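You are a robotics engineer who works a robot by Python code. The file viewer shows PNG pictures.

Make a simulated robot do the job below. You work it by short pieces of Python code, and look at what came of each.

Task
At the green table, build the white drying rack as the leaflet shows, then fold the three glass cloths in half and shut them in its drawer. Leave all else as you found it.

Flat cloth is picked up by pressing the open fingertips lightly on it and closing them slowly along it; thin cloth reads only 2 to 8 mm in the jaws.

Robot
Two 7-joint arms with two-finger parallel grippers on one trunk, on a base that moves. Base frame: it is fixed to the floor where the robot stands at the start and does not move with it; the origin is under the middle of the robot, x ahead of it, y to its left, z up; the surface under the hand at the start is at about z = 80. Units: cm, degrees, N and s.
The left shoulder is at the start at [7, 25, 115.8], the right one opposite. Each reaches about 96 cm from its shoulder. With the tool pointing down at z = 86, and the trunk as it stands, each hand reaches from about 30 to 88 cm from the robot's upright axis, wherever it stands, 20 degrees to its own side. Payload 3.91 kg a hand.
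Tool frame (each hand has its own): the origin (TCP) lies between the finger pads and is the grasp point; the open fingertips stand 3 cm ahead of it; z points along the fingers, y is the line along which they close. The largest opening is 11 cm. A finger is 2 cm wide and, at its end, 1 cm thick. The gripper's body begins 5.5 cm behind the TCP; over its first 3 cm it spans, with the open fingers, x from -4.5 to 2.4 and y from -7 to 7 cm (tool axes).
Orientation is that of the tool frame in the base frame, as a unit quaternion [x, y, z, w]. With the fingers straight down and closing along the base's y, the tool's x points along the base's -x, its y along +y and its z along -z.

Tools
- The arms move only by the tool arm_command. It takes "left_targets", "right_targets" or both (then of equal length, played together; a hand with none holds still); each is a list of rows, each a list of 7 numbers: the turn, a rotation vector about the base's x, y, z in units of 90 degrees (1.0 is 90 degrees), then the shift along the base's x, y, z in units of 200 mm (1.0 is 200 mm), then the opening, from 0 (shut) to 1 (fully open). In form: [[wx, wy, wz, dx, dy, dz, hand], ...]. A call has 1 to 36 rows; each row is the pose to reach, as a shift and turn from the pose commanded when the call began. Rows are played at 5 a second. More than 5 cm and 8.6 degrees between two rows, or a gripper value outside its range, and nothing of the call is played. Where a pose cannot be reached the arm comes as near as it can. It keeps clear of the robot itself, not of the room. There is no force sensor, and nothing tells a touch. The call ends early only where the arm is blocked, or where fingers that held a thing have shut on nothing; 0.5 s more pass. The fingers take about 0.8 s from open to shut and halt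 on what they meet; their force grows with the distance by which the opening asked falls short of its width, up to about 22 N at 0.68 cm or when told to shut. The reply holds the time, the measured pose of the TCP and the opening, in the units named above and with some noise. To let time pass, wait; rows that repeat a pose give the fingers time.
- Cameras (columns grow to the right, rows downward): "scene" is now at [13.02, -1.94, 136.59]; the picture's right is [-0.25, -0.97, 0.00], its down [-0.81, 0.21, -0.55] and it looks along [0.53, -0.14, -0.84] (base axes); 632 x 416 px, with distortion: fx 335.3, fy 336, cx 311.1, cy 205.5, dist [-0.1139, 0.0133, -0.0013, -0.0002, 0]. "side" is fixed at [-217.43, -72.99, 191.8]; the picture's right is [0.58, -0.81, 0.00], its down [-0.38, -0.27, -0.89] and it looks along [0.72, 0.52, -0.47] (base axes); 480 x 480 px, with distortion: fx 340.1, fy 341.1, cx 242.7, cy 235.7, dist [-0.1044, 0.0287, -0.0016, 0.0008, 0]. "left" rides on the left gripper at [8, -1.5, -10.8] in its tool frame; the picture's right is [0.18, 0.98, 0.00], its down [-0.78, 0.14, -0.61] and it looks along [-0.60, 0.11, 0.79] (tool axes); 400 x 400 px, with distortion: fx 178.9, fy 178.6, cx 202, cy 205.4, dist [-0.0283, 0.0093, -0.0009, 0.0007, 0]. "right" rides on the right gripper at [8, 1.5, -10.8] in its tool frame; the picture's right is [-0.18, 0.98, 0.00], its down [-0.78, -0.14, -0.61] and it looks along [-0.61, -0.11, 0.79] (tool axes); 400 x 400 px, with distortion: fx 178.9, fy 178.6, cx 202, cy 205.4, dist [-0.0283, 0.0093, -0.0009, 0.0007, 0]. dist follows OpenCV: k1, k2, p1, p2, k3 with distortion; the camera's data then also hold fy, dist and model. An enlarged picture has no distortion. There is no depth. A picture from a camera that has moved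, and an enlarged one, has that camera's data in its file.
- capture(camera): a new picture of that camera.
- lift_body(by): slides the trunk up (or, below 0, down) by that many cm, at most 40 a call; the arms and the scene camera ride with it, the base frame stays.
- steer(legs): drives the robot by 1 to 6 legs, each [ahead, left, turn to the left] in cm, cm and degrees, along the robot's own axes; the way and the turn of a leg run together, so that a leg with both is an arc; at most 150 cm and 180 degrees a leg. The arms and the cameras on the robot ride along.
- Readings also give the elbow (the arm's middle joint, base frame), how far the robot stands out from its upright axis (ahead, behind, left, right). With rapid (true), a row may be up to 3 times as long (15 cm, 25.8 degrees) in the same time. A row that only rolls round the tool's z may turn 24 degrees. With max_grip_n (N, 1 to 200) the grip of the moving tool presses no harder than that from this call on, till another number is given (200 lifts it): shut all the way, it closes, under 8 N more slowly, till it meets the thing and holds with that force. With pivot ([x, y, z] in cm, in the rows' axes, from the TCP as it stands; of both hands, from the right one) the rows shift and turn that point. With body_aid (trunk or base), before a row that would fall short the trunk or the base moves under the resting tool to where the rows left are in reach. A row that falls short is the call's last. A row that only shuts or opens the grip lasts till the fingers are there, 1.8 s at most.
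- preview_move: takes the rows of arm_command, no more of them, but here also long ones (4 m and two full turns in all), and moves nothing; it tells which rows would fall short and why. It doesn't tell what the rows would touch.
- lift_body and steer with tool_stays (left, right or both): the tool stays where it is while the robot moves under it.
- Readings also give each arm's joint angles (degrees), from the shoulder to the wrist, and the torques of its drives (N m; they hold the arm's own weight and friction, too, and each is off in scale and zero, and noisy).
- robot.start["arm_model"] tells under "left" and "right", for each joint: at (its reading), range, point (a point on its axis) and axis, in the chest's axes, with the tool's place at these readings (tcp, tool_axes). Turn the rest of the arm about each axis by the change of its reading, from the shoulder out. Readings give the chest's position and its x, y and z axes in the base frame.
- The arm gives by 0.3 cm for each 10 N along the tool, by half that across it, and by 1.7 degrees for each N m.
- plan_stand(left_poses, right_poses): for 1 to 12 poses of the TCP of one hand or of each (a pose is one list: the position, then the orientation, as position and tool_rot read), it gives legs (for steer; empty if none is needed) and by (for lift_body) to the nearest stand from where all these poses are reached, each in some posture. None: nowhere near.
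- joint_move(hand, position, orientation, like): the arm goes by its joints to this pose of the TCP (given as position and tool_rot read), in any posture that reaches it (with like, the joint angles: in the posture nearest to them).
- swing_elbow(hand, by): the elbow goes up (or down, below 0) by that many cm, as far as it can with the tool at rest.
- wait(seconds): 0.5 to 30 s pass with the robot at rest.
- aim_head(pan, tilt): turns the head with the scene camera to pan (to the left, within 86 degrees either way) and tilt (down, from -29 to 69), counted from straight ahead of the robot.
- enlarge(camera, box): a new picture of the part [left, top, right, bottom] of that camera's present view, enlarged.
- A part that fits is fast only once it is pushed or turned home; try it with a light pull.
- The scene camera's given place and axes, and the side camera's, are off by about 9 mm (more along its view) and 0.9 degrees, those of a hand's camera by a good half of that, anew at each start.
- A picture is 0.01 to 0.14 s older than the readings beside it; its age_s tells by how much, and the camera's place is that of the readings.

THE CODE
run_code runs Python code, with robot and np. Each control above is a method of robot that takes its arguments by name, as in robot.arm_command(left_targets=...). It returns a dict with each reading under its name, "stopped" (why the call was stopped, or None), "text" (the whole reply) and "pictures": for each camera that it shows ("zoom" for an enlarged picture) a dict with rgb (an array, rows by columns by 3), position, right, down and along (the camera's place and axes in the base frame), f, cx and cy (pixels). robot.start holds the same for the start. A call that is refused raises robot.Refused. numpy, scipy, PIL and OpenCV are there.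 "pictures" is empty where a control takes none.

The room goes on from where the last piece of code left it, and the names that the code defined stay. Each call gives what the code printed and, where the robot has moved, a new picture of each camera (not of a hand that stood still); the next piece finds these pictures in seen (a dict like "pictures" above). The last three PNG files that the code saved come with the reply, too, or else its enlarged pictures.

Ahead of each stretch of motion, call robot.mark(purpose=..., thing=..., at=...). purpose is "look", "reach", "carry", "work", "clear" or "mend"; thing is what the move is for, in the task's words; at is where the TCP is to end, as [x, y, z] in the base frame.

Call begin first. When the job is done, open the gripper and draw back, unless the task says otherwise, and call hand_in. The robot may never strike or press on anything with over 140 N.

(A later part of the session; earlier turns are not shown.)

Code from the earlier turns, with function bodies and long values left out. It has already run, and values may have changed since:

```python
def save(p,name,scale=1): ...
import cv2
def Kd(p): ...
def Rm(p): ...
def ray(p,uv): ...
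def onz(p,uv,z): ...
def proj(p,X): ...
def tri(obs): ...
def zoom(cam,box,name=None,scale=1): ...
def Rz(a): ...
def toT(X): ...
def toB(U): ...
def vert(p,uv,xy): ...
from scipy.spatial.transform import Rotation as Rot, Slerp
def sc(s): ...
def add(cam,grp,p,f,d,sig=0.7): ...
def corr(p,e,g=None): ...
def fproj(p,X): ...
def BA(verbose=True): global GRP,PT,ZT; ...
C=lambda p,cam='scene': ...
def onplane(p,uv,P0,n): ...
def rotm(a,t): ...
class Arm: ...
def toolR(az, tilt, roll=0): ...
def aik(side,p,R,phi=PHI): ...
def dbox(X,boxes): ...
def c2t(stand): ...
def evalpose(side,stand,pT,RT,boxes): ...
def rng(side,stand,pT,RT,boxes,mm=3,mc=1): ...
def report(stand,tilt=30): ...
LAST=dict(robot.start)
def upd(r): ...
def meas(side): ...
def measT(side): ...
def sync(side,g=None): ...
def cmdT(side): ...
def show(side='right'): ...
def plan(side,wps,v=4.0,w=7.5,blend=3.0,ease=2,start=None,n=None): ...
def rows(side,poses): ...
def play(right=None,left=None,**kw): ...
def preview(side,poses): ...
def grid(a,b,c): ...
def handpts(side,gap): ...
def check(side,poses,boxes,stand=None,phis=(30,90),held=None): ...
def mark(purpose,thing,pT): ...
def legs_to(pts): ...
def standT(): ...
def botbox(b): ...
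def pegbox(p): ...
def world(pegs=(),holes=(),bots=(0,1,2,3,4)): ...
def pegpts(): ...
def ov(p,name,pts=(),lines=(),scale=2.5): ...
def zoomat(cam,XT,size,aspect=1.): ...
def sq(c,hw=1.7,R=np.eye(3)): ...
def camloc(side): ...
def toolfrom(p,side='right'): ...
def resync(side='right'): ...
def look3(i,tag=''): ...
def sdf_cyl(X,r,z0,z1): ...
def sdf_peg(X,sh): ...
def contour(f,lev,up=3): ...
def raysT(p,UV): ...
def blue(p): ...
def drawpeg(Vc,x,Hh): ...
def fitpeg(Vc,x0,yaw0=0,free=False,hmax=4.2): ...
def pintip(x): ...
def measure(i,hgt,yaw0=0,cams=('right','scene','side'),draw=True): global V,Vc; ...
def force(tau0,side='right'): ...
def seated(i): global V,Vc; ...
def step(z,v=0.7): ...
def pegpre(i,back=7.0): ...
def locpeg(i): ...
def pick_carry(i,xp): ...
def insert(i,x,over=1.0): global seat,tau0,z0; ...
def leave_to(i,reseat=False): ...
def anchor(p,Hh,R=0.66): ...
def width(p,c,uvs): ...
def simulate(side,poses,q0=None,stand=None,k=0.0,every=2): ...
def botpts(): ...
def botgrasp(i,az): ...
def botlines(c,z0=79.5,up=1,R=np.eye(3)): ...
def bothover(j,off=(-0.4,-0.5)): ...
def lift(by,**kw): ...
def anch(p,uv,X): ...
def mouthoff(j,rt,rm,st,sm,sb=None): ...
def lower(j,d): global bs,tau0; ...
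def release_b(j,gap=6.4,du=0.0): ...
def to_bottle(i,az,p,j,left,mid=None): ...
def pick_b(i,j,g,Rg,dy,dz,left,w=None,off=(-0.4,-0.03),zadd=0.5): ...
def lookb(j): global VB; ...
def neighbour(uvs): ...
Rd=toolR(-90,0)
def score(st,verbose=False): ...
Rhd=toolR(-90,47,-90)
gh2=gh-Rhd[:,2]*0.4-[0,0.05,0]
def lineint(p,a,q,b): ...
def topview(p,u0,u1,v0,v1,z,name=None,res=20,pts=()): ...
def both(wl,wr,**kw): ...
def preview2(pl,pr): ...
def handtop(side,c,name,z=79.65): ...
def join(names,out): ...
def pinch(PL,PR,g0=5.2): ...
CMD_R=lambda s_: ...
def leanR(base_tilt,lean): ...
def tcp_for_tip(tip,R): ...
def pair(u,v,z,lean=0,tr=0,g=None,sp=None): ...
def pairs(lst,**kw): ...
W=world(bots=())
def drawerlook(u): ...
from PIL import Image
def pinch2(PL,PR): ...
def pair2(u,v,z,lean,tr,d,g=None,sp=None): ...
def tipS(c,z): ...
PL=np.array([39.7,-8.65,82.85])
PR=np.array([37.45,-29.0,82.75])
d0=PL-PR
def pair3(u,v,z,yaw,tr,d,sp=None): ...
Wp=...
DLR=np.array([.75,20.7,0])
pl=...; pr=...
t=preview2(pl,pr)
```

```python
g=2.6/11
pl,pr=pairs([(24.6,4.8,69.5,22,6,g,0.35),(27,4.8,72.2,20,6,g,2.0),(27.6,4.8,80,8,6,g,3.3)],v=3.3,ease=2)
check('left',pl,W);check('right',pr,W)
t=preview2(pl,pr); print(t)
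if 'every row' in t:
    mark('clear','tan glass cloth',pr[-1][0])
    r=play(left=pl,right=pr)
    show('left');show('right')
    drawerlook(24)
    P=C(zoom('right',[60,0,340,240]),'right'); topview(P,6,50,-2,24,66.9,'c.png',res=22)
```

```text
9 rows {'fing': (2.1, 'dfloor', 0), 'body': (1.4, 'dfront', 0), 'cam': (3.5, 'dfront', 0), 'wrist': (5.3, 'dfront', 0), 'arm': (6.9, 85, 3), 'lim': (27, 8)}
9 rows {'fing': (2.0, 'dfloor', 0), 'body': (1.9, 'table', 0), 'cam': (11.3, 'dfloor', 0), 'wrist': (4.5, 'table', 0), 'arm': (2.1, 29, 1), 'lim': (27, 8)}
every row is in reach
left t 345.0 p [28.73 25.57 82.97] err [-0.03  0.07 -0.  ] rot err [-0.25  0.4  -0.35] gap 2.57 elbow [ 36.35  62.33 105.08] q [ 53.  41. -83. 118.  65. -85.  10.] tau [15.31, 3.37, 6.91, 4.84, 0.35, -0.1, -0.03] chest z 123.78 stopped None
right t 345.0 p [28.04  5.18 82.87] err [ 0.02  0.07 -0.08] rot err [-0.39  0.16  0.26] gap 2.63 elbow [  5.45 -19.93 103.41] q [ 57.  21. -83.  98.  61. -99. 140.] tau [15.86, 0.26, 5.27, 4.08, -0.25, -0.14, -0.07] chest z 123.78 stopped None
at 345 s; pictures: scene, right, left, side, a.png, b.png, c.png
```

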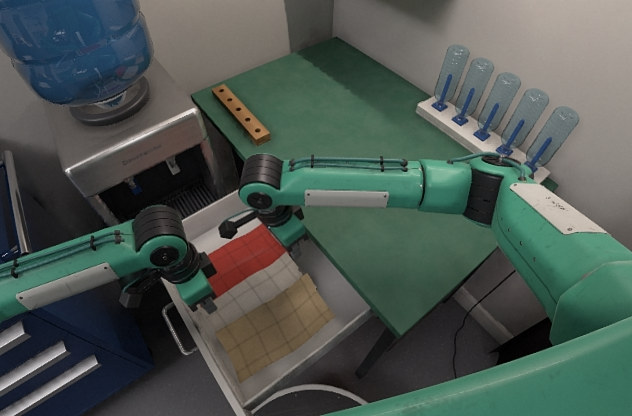

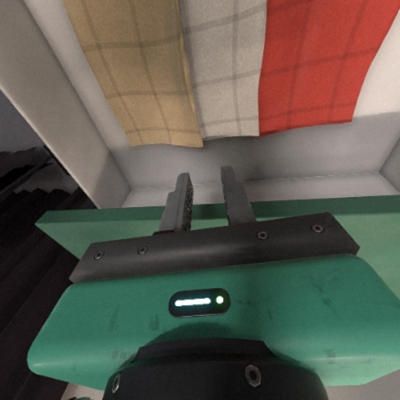

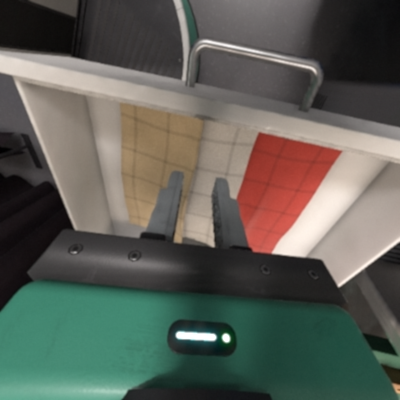

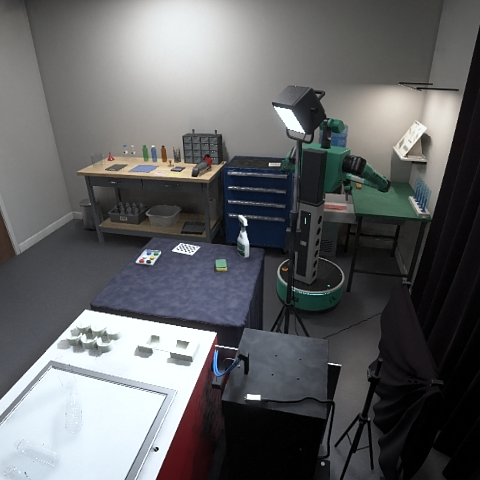

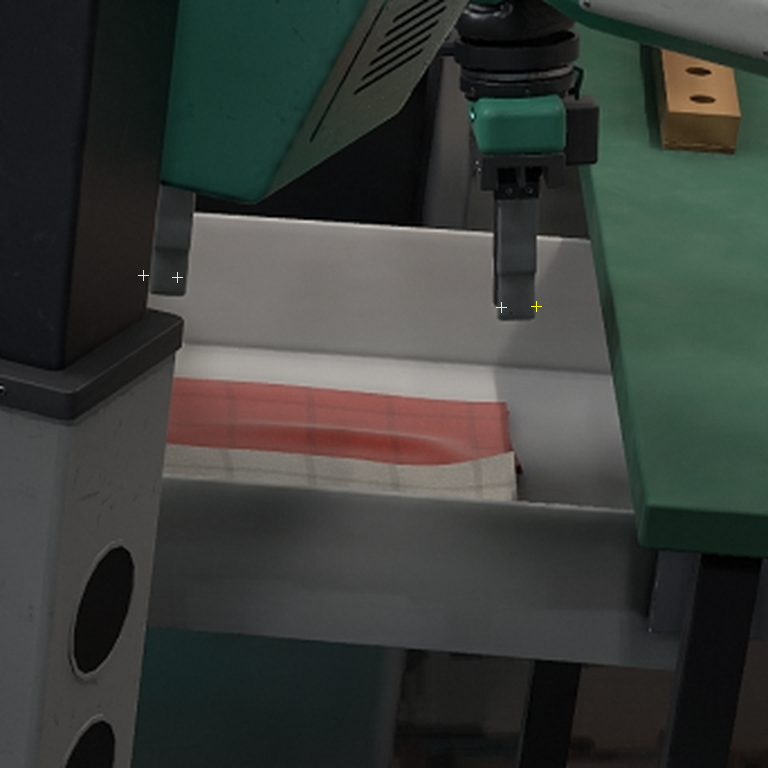

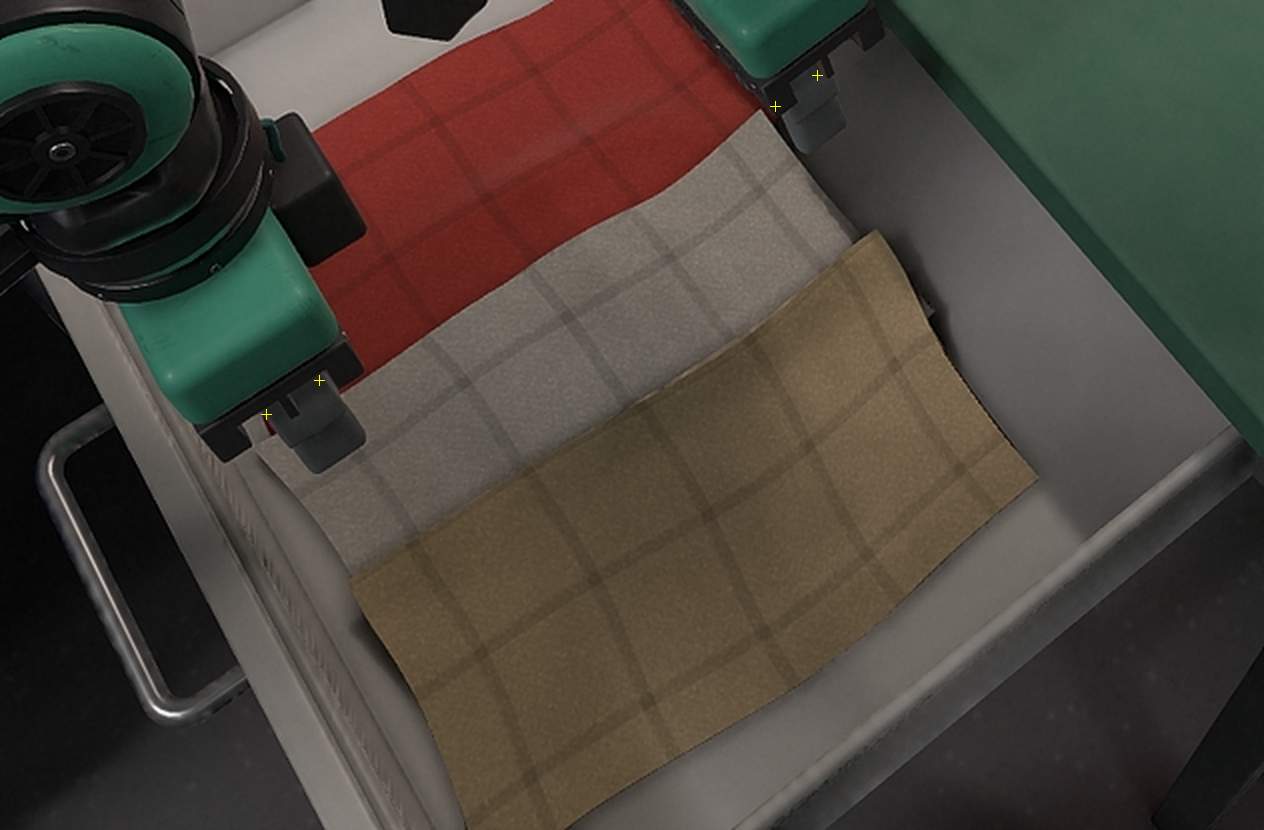

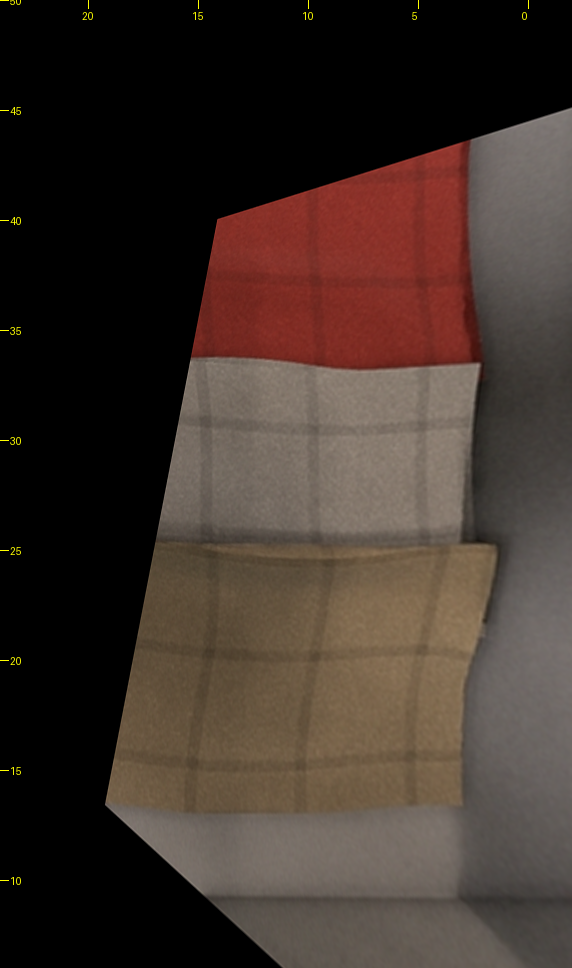

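```python
Ps=C(zoomat('scene',[23,13,68],100,1.2)); Pr=C(zoom('right',[90,0,250,160]),'right'); Pl=C(zoom('left',[110,100,270,260]),'left')
print(Ps['rgb'].shape,Pr['rgb'].shape,Pl['rgb'].shape)
topview(Ps,10,36,-1,30,66.7,'a.png',res=28); topview(Pr,10,36,-1,30,66.7,'b.png',res=28); topview(Pl,10,36,-1,30,66.7,'c.png',res=28)
print(toT(Ps['position']),toT(Pr['position']),toT(Pl['position']))
```

```text
(415, 632, 3) (400, 400, 3) (400, 400, 3)
[ -2.2   22.25 143.3 ] [30.58 14.18 92.61] [29.17 33.79 93.59]
at 345 s; pictures: a.png, b.png, c.png
```

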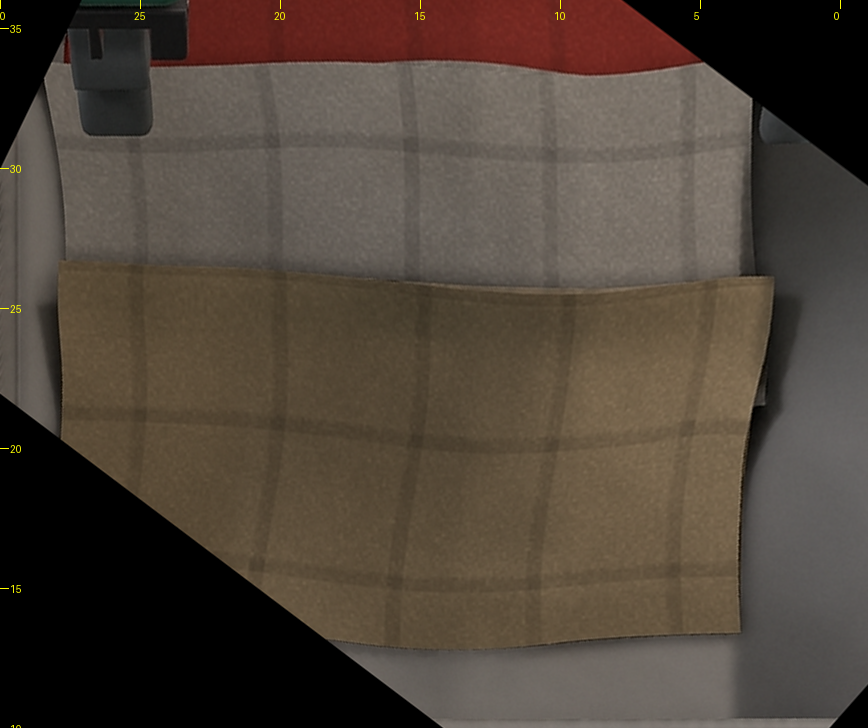

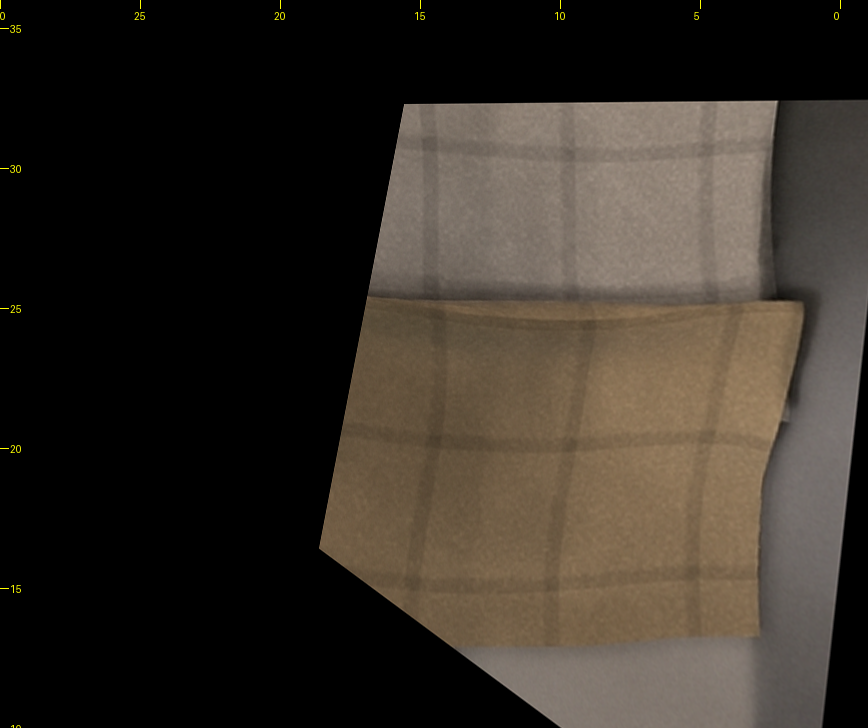

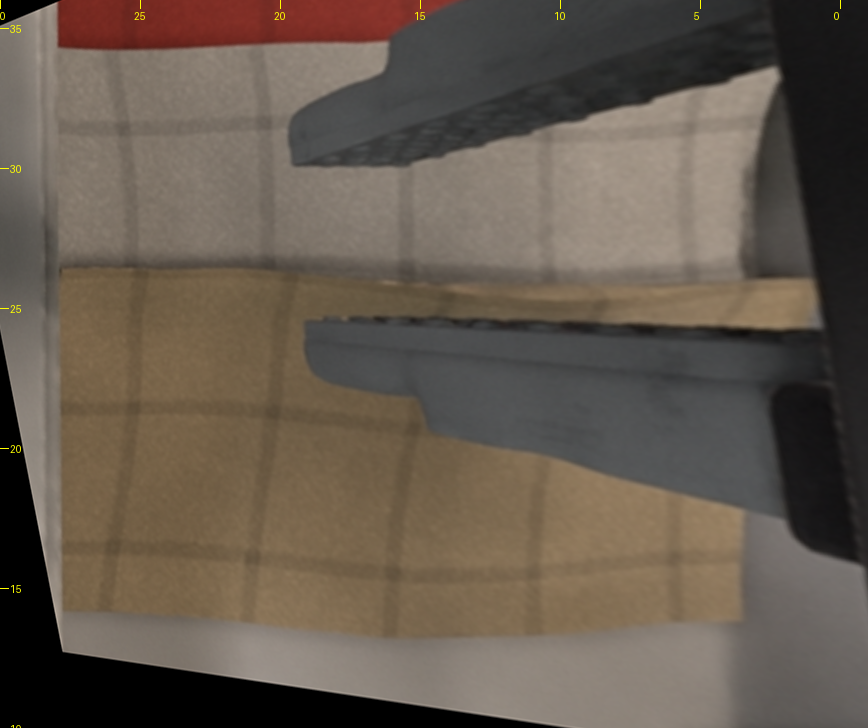

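```python
gho=np.array(gh2)+[0,32,0.2]; zt=Rhd[:,2]; pre=gho-5.5*zt; print(gho,pre)
Rmid=Slerp([0,1],Rot.from_matrix([cmdT('left')[1],Rhd]))(0.62).as_matrix()
pl=plan('left',[([29.8,36.5,84.5],Rmid,.3),(pre-2*zt+[0,0,.7],Rhd,.3),(pre,Rhd,.3,2)],v=4,w=7.8,ease=2)
RP=np.array([20,-12,97.])
pr=plan('right',[([27,3,90],None,None),(RP,Rd,1.0)],v=3,ease=2)
check('left',pl,W);check('right',pr,W); print(len(pl),len(pr))
pr2=pr+[pr[-1]]*(len(pl)-len(pr))
print(preview2(pl,pr2)); q=simulate('left',pl,every=3); simulate('right',pr,every=3)
ps=plan('left',[(gho,Rhd,.3),(gh2,Rhd,0)],start=pl[-1]); print(preview('left',pl+ps)); simulate('left',ps,q0=q,every=3)
```

```text
[30.35 36.21 72.65] [30.35 40.23 76.4 ]
16 rows {'fing': (3.3, 'dfront', 2), 'body': (10.3, 'dfront', 3), 'cam': (15.3, 'dfront', 0), 'wrist': (11.8, 'cabh', 9), 'arm': (7.8, 75, 0), 'lim': (19, 7)}
11 rows {'fing': (4.4, 'table', 0), 'body': (9.1, 'table', 0), 'cam': (17.3, 'table', 0), 'wrist': (16.3, 'table', 0), 'arm': (3.2, 29, 0), 'lim': (25, 10)}
16 11
every row is in reach
0 [28.8  25.87 83.02] phi 75.0 q [ 51  42 -81 117  65 -86  10] E [ 36.  63. 104.] m 27.0
3 [29.16 29.67 83.55] phi 75.0 q [ 41  51 -70 121  68 -77  18] E [ 32.  70. 104.] m 23.0
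6 [29.55 33.84 84.13] phi 85.0 q [ 36  63 -68 124  75 -59  27] E [ 29.  77. 108.] m 20.0
9 [29.93 37.72 83.08] phi 100.0 q [ 35  74 -75 124  82 -37  35] E [ 26.  82. 114.] m 20.0
12 [30.27 40.91 79.27] phi 115.0 q [ 35  78 -87 120  92 -13  37] E [ 25.  83. 115.] m 24.0
15 [30.35 40.23 76.4 ] phi 115.0 q [ 30  74 -85 116  91  -9  39] E [ 25.  82. 113.] m 28.0
0 [27.92  4.92 83.62] phi 70.0 q [  57   22  -82   99   61 -100  139] E [  5. -20. 104.] m 15.0
3 [26.52  1.98 90.19] phi 70.0 q [  60   27  -77  106   66 -105  140] E [  4. -23. 106.] m 10.0
6 [23.28 -4.98 93.72] phi 70.0 q [  58   39  -69  115   68 -104  134] E [ -3. -28. 107.] m 11.0
9 [ 20.27 -11.42  96.73] phi 70.0 q [  53   50  -59  119   71 -103  126] E [-10. -31. 109.] m 12.0
10 [ 20. -12.  97.] phi 70.0 q [  53   51  -58  119   71 -102  125] E [-11. -31. 109.] m 13.0
every row is in reach
0 [30.35 39.55 75.77] phi 115.0 q [ 33  73 -89 115  87  -7  44] E [ 26.  82. 112.] m 29.0
3 [30.35 30.48 72.61] phi 90.0 q [ 21  58 -71 110  59 -19  68] E [ 25.  77. 103.] m 34.0
6 [30.35 19.25 72.54] phi 65.0 q [ 20  42 -64 105  48 -32  75] E [24. 68. 95.] m 39.0
9 [30.35  7.83 72.47] phi 50.0 q [ 25  26 -63  94  43 -38  77] E [24. 58. 91.] m 49.0
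11 [30.35  4.21 72.45] phi 50.0 q [ 29  22 -67  90  42 -37  80] E [26. 54. 91.] m 45.0
at 345 s; pictures: scene, side
```

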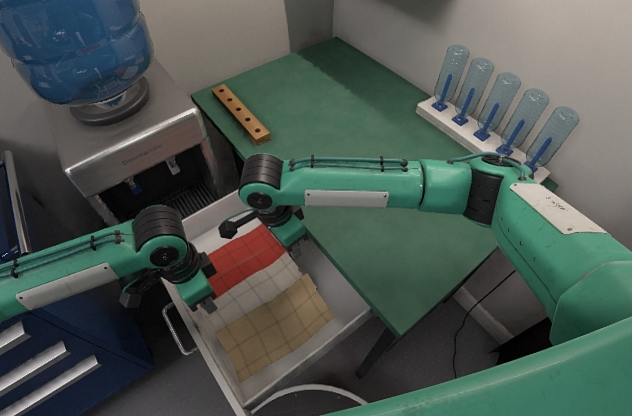

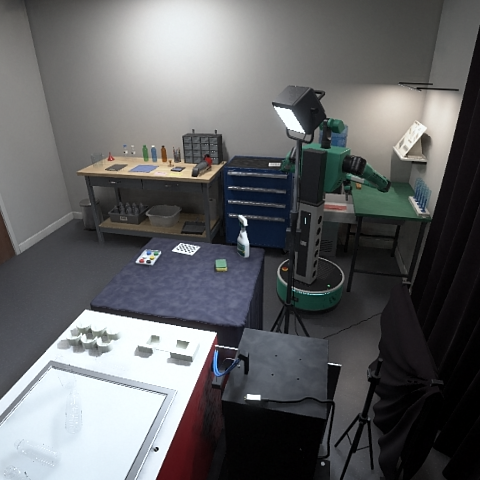

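```python
RP=np.array([26,-10,96.])
pr=plan('right',[([27.5,3,90],None,None),(RP,Rd,1.0)],v=2.2,ease=2)
print(len(pl),len(pr)); check('left',pl,W,phis=(60,125))
mark('reach','drawer handle',gho)
r=play(left=pl,right=pr)
show('left');show('right')
bar=[[24.35,34.65,70.95],[36.35,34.65,70.95]]
ov(C(zoom('left',[80,60,320,300]),'left'),'a.png',lines=[bar],scale=2)
p,R=measT('left')
ov(C(zoomat('scene',[30,33,72],110,1.3)),'b.png',lines=[bar],pts=[p+R@[0,y,3] for y in(-1.65,1.65)],scale=1.8)
```

```text
16 12
16 rows {'fing': (3.3, 'dfront', 2), 'body': (10.3, 'dfront', 3), 'cam': (15.3, 'dfront', 0), 'wrist': (11.8, 'cabh', 9), 'arm': (7.8, 75, 0), 'lim': (19, 7)}
left t 348.7 p [30.32 40.28 76.38] err [-0.03  0.05 -0.02] rot err [-0.22  0.03 -0.09] gap 3.17 elbow [ 22.93  82.95 111.79] q [ 18.  74. -71. 116.  90. -12.  38.] tau [7.22, 12.56, 4.84, 5.61, 0.48, 0.37, -0.03] chest z 123.81 stopped None
right t 348.7 p [26.02 -9.96 95.96] err [ 0.02  0.04 -0.04] rot err [-0.13  0.19  0.24] gap 10.97 elbow [ -4.78 -30.51 111.4 ] q [ 64.  44. -71. 110.  73. -97. 127.] tau [15.09, 3.14, 6.01, 2.58, -0.11, 0.0, 0.0] chest z 123.81 stopped None
at 349 s; pictures: scene, right, left, side, a.png, b.png
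```

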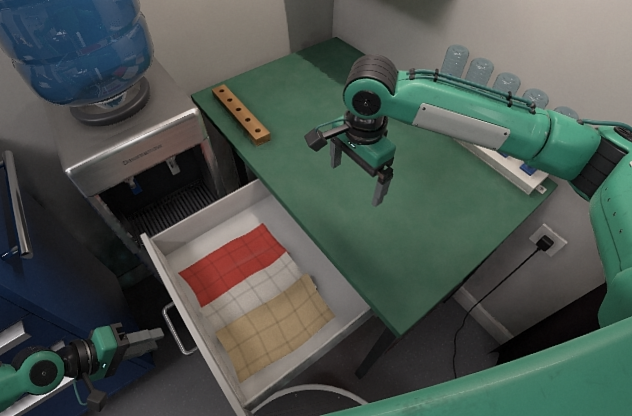

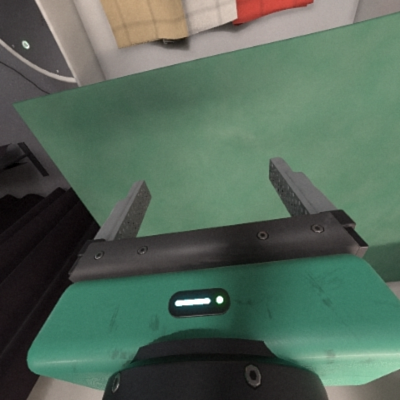

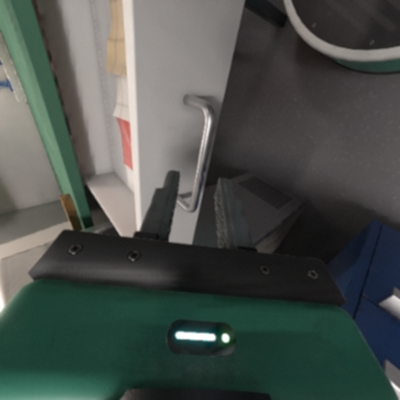

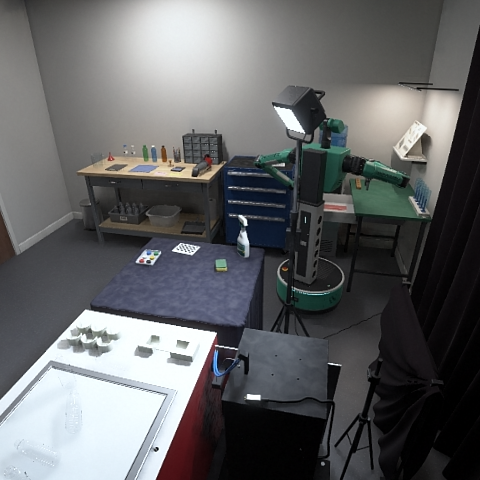

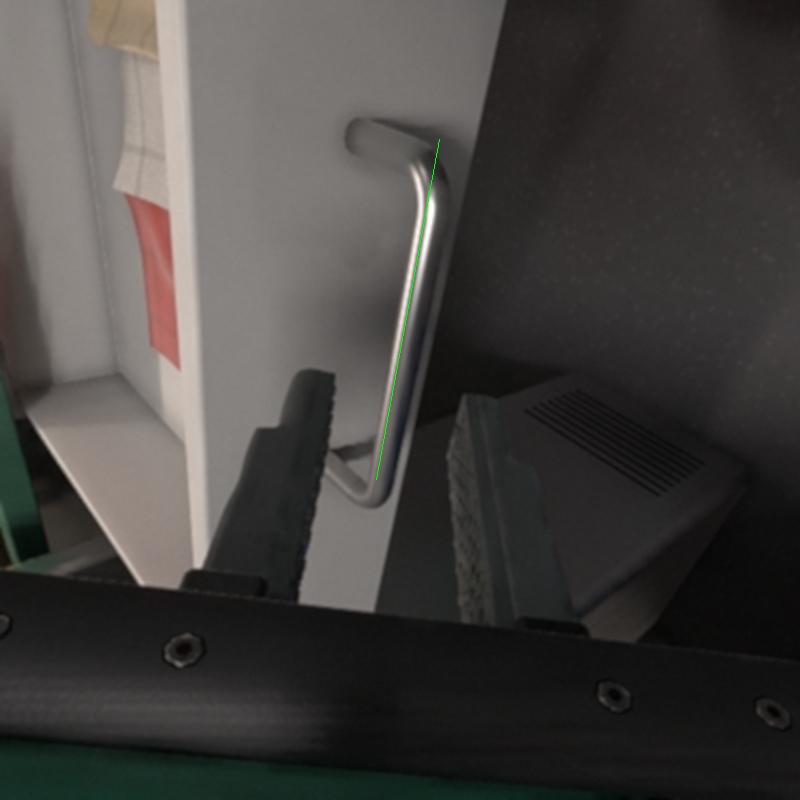

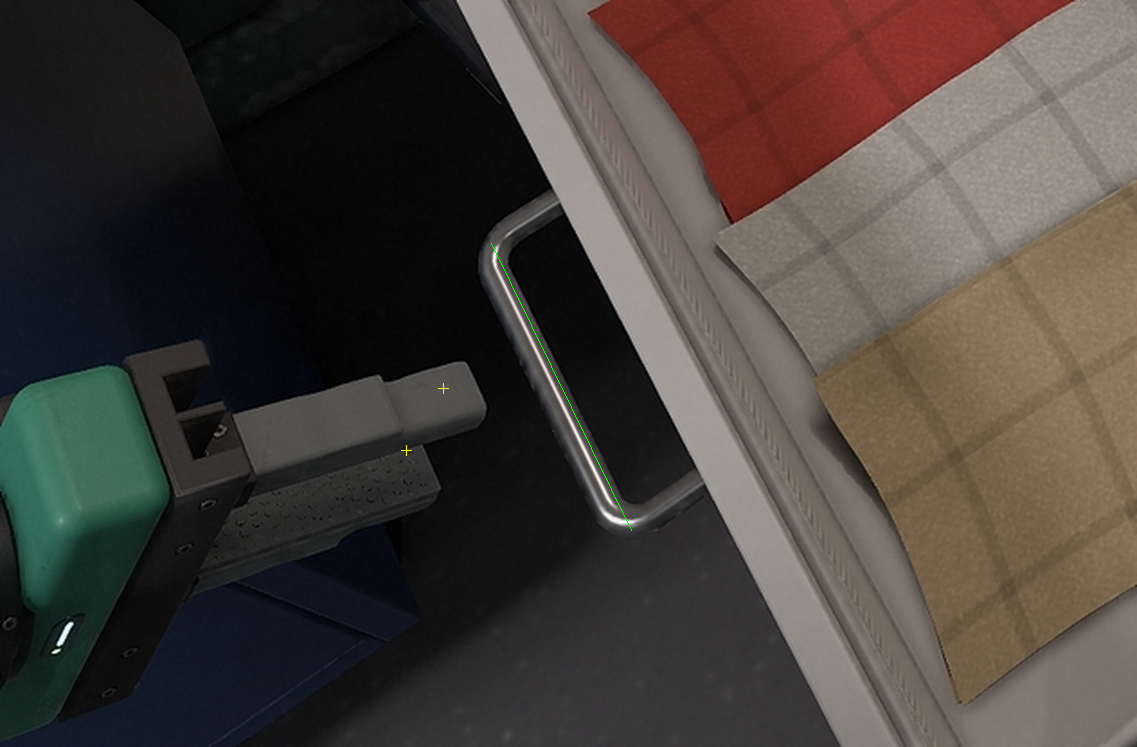

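```python
mark('reach','drawer handle',gho)
pl=plan('left',[(gho,Rhd,.28)],v=1.8,ease=1)+[(gho,Rhd,0)]
r=play(left=pl); show('left'); tl0=np.array(LAST['left_joint torques'])
ps=plan('left',[(np.array(gh2)+[0,3,0.02],Rhd,0,2.8),(np.array(gh2)+[0,0.3,0],Rhd,0,.7)],ease=3); print(len(ps),preview('left',ps)); check('left',ps[-3:],{k:v for k,v in W.items() if not k.startswith('d')})
save(zoom('left',[80,60,320,300]),'a.png',1.6)
```

```text
left t 350.7 p [30.33 36.38 72.53] err [-0.02  0.17 -0.12] rot err [-0.11  0.05  0.02] gap 0.98 elbow [ 23.81  80.11 106.8 ] q [ 19.  66. -73. 111.  75. -13.  51.] tau [7.79, 10.56, 4.87, 7.04, 0.06, 0.98, -0.02] chest z 123.8 stopped None
18 every row is in reach
3 rows {'fing': (5.0, 'table', 2), 'body': (4.7, 'table', 2), 'cam': (9.5, 'table', 2), 'wrist': (11.9, 'table', 2), 'arm': (7.5, 85, 0), 'lim': (48, 1)}
at 351 s; pictures: scene, left, side, a.png
```

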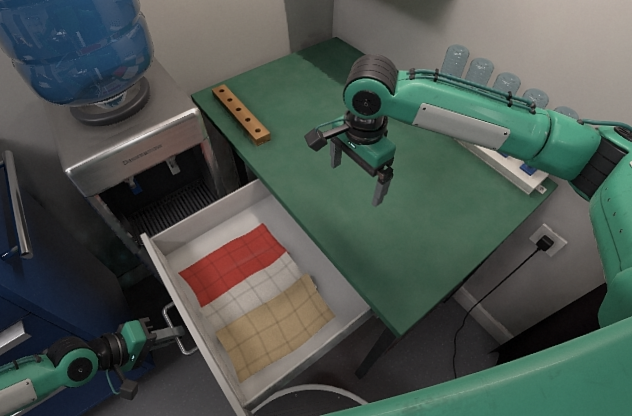

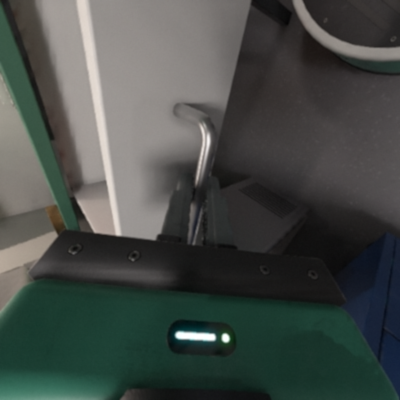

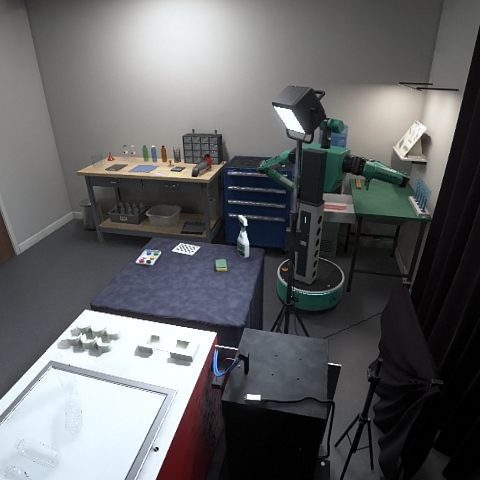

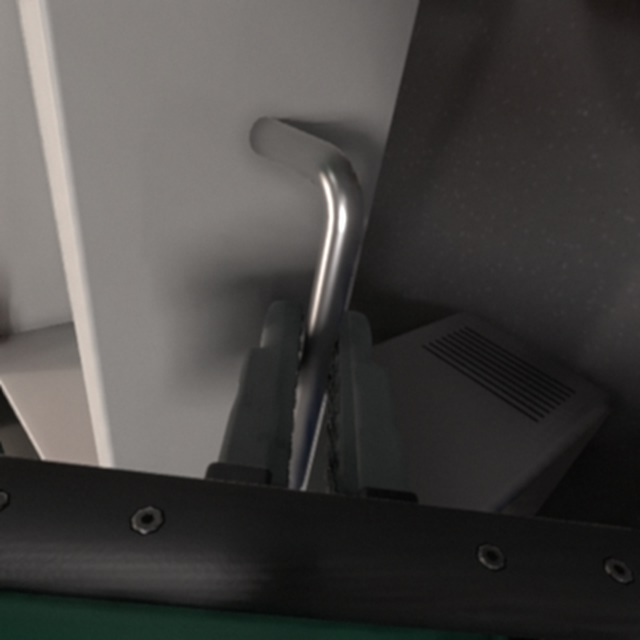

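```python
mark('work','drawer',gh2)
ps=plan('left',[(np.array(gh2)+[0,3,-0.1],Rhd,0,2.8),(np.array(gh2)+[0,-0.15,-0.1],Rhd,0,.7)],ease=3)
r=play(left=ps); show('left')
barc=[[24.35,2.65,70.95],[36.35,2.65,70.95]]
face=[[8,-.86,76.5],[53,-.86,76.5]]
ov(C(zoomat('side',[20,2,73],50),'side'),'a.png',lines=[barc,face],scale=1.6)
ov(C(zoomat('scene',[26,2,74],150,1.3)),'b.png',lines=[barc,face],scale=1.8)
```

```text
left t 354.4 p [30.4   4.26 72.29] err [ 0.05  0.2  -0.06] rot err [0.   0.07 0.13] gap 0.98 elbow [24.01 54.58 90.12] q [ 26.  21. -63.  91.  42. -39.  78.] tau [15.4, -3.45, 3.83, 9.56, 0.45, 1.4, -0.13] chest z 123.84 stopped None
at 354 s; pictures: scene, left, side, a.png, b.png
```

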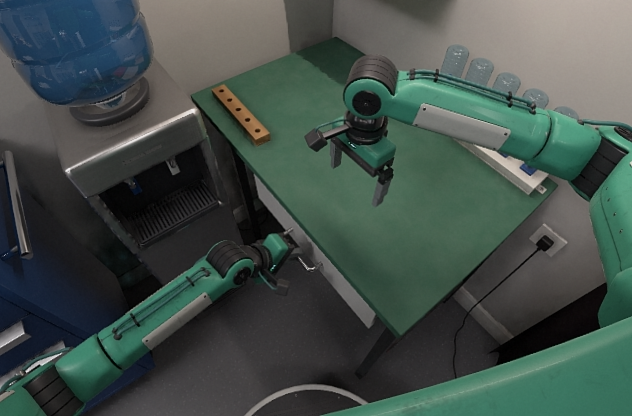

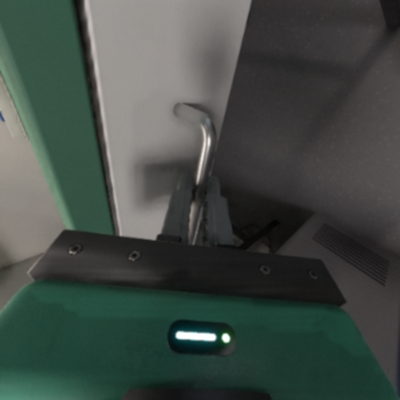

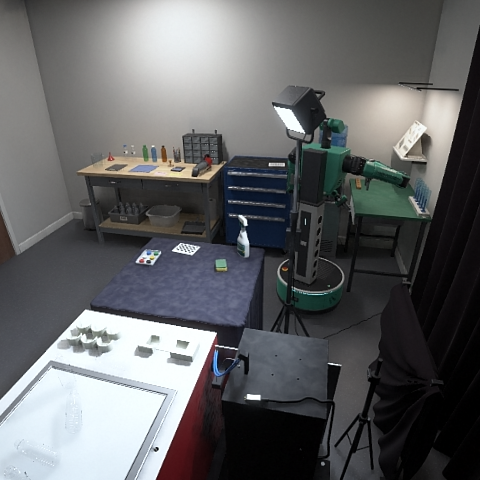

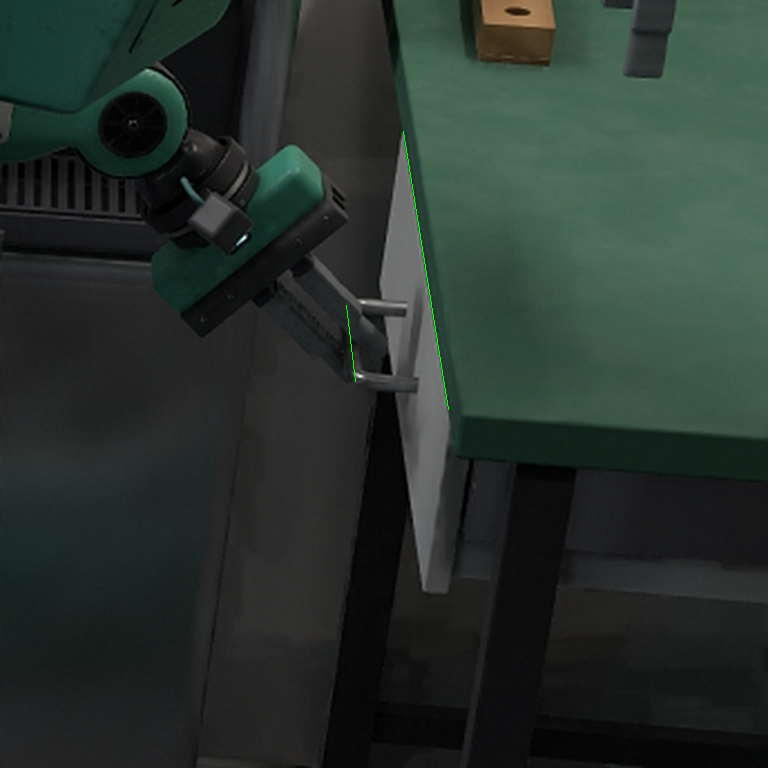

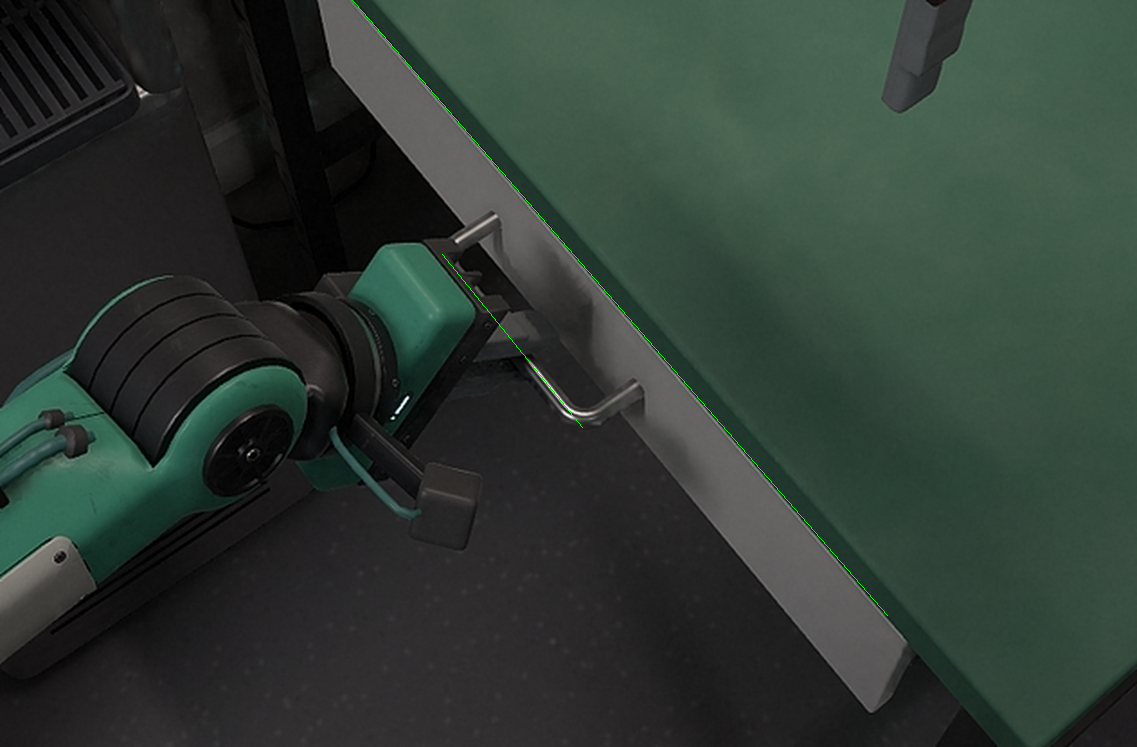

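```python
p0=cmdT('left')[0]; LP=p0-19*zt
mark('clear','drawer handle',LP)
pl=[(p0+[0,.1,0],Rhd,.27)]
pl+=plan('left',[(p0-5*zt,Rhd,.27,2.2),(LP,Rhd,1.0)],v=3.5,ease=2,start=pl[-1])
t=preview('left',pl); print(t); check('left',pl[3:],{k:v for k,v in W.items() if not k.startswith('d')})
r=play(left=pl); show('left'); show('right')
ov(C(zoomat('side',[20,2,73],50),'side'),'a.png',lines=[barc,face],scale=1.5)
ov(C(zoomat('scene',[26,2,74],150,1.3)),'b.png',lines=[barc,face],scale=1.6)
save(zoomat('side',[24,-52,90],60),'c.png',1.6)
```

```text
every row is in reach
7 rows {'fing': (4.3, 'table', 0), 'body': (8.2, 'table', 0), 'cam': (12.7, 'table', 0), 'wrist': (13.7, 'handle', 0), 'arm': (6.5, 85, 1), 'lim': (24, 6)}
left t 357.1 p [30.28 17.97 85.26] err [-0.07  0.02 -0.05] rot err [-0.29 -0.07 -0.02] gap 10.96 elbow [25.83 68.85 96.59] q [ 23.  44. -56. 121.  47. -48.  84.] tau [11.67, 6.34, 5.02, 7.84, 0.48, 0.81, -0.11] chest z 123.84 stopped None
right t 357.1 p [ 26.   -10.02  95.91] err [-0.   -0.02 -0.09] rot err [-0.13  0.19  0.24] gap 10.97 elbow [ -4.78 -30.51 111.4 ] q [ 64.  44. -71. 110.  73. -97. 127.] tau [15.4, 3.35, 5.79, 2.57, -0.19, -0.15, -0.05] chest z 123.84 stopped None
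at 357 s; pictures: scene, left, side, a.png, b.png, c.png
```

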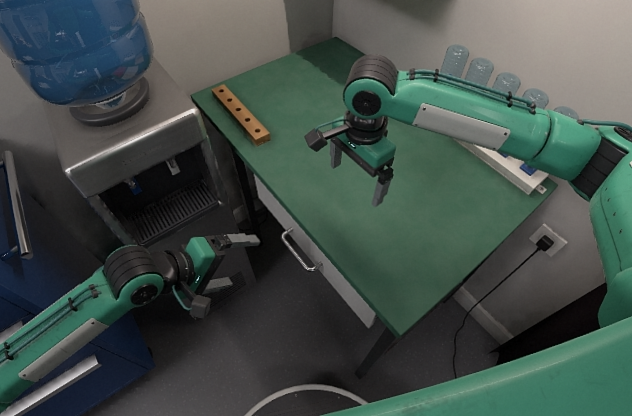

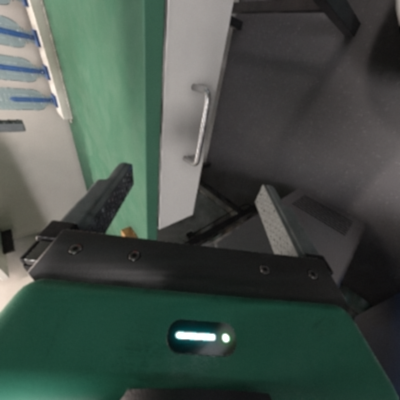

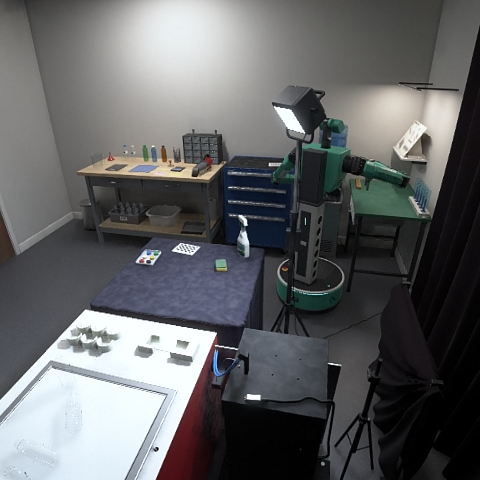

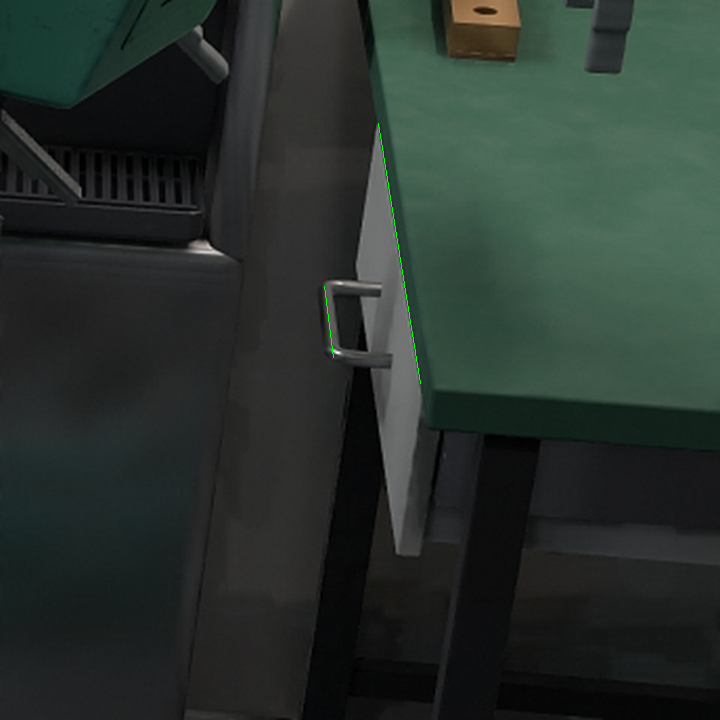

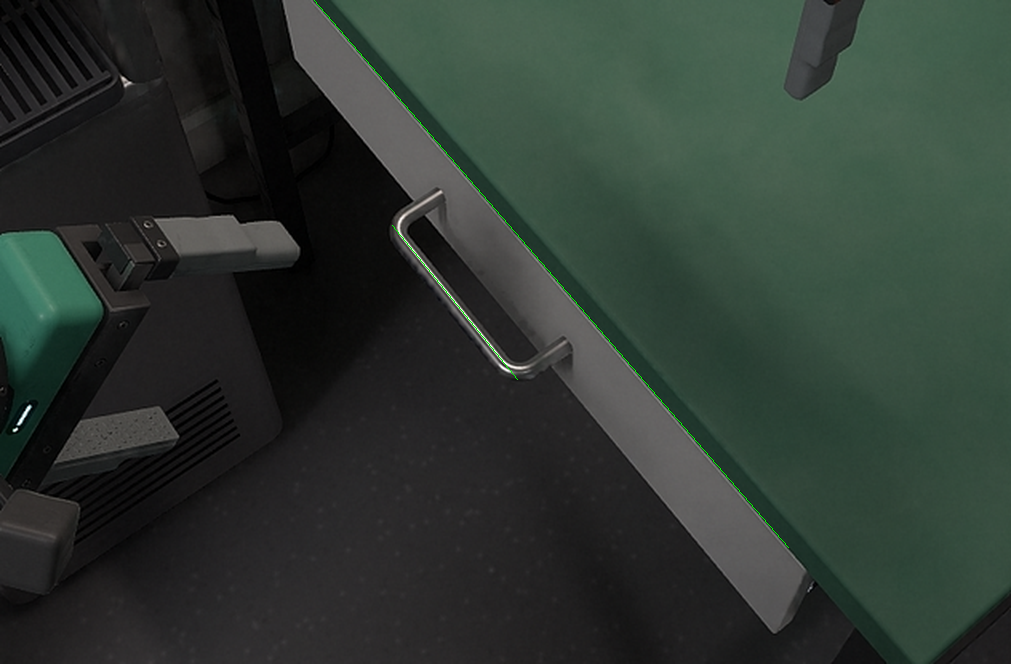

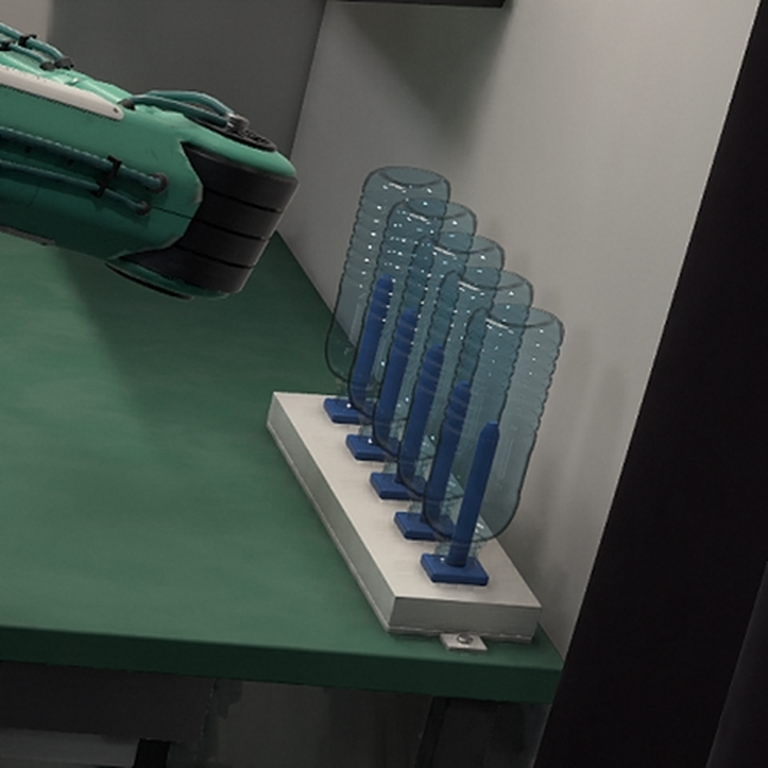

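```python
a=robot.start['pictures']['side']['rgb']; b=robot.capture(camera='side')['pictures']['side']['rgb']
d=np.clip(np.abs(cv2.GaussianBlur(a,(3,3),0).astype(int)-cv2.GaussianBlur(b,(3,3),0).astype(int))*3,0,255).astype(np.uint8)
Image.fromarray(np.hstack([a,b,d])).resize((2016,672),Image.LANCZOS).save('a.png')
save(zoom('side',[380,105,445,170]),'b.png',1.5)
```

```text
at 357 s; pictures: b.png
```

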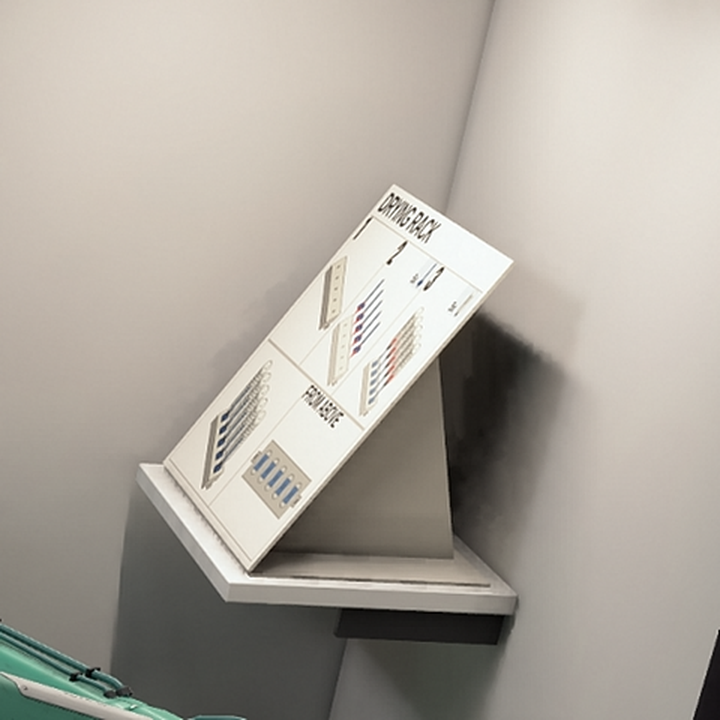

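```python
Image.fromarray(np.hstack([a,b,d])).save('c.png')
```

```text
at 357 s; pictures: c.png
```

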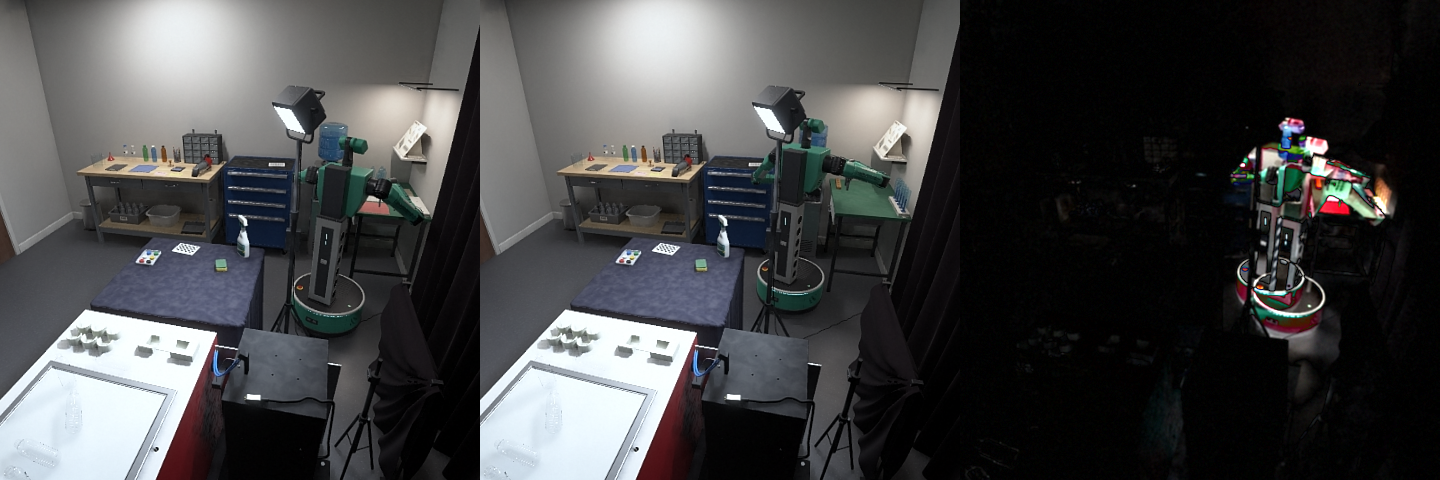

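Request:
hand_in()

```text
Handed in.
```

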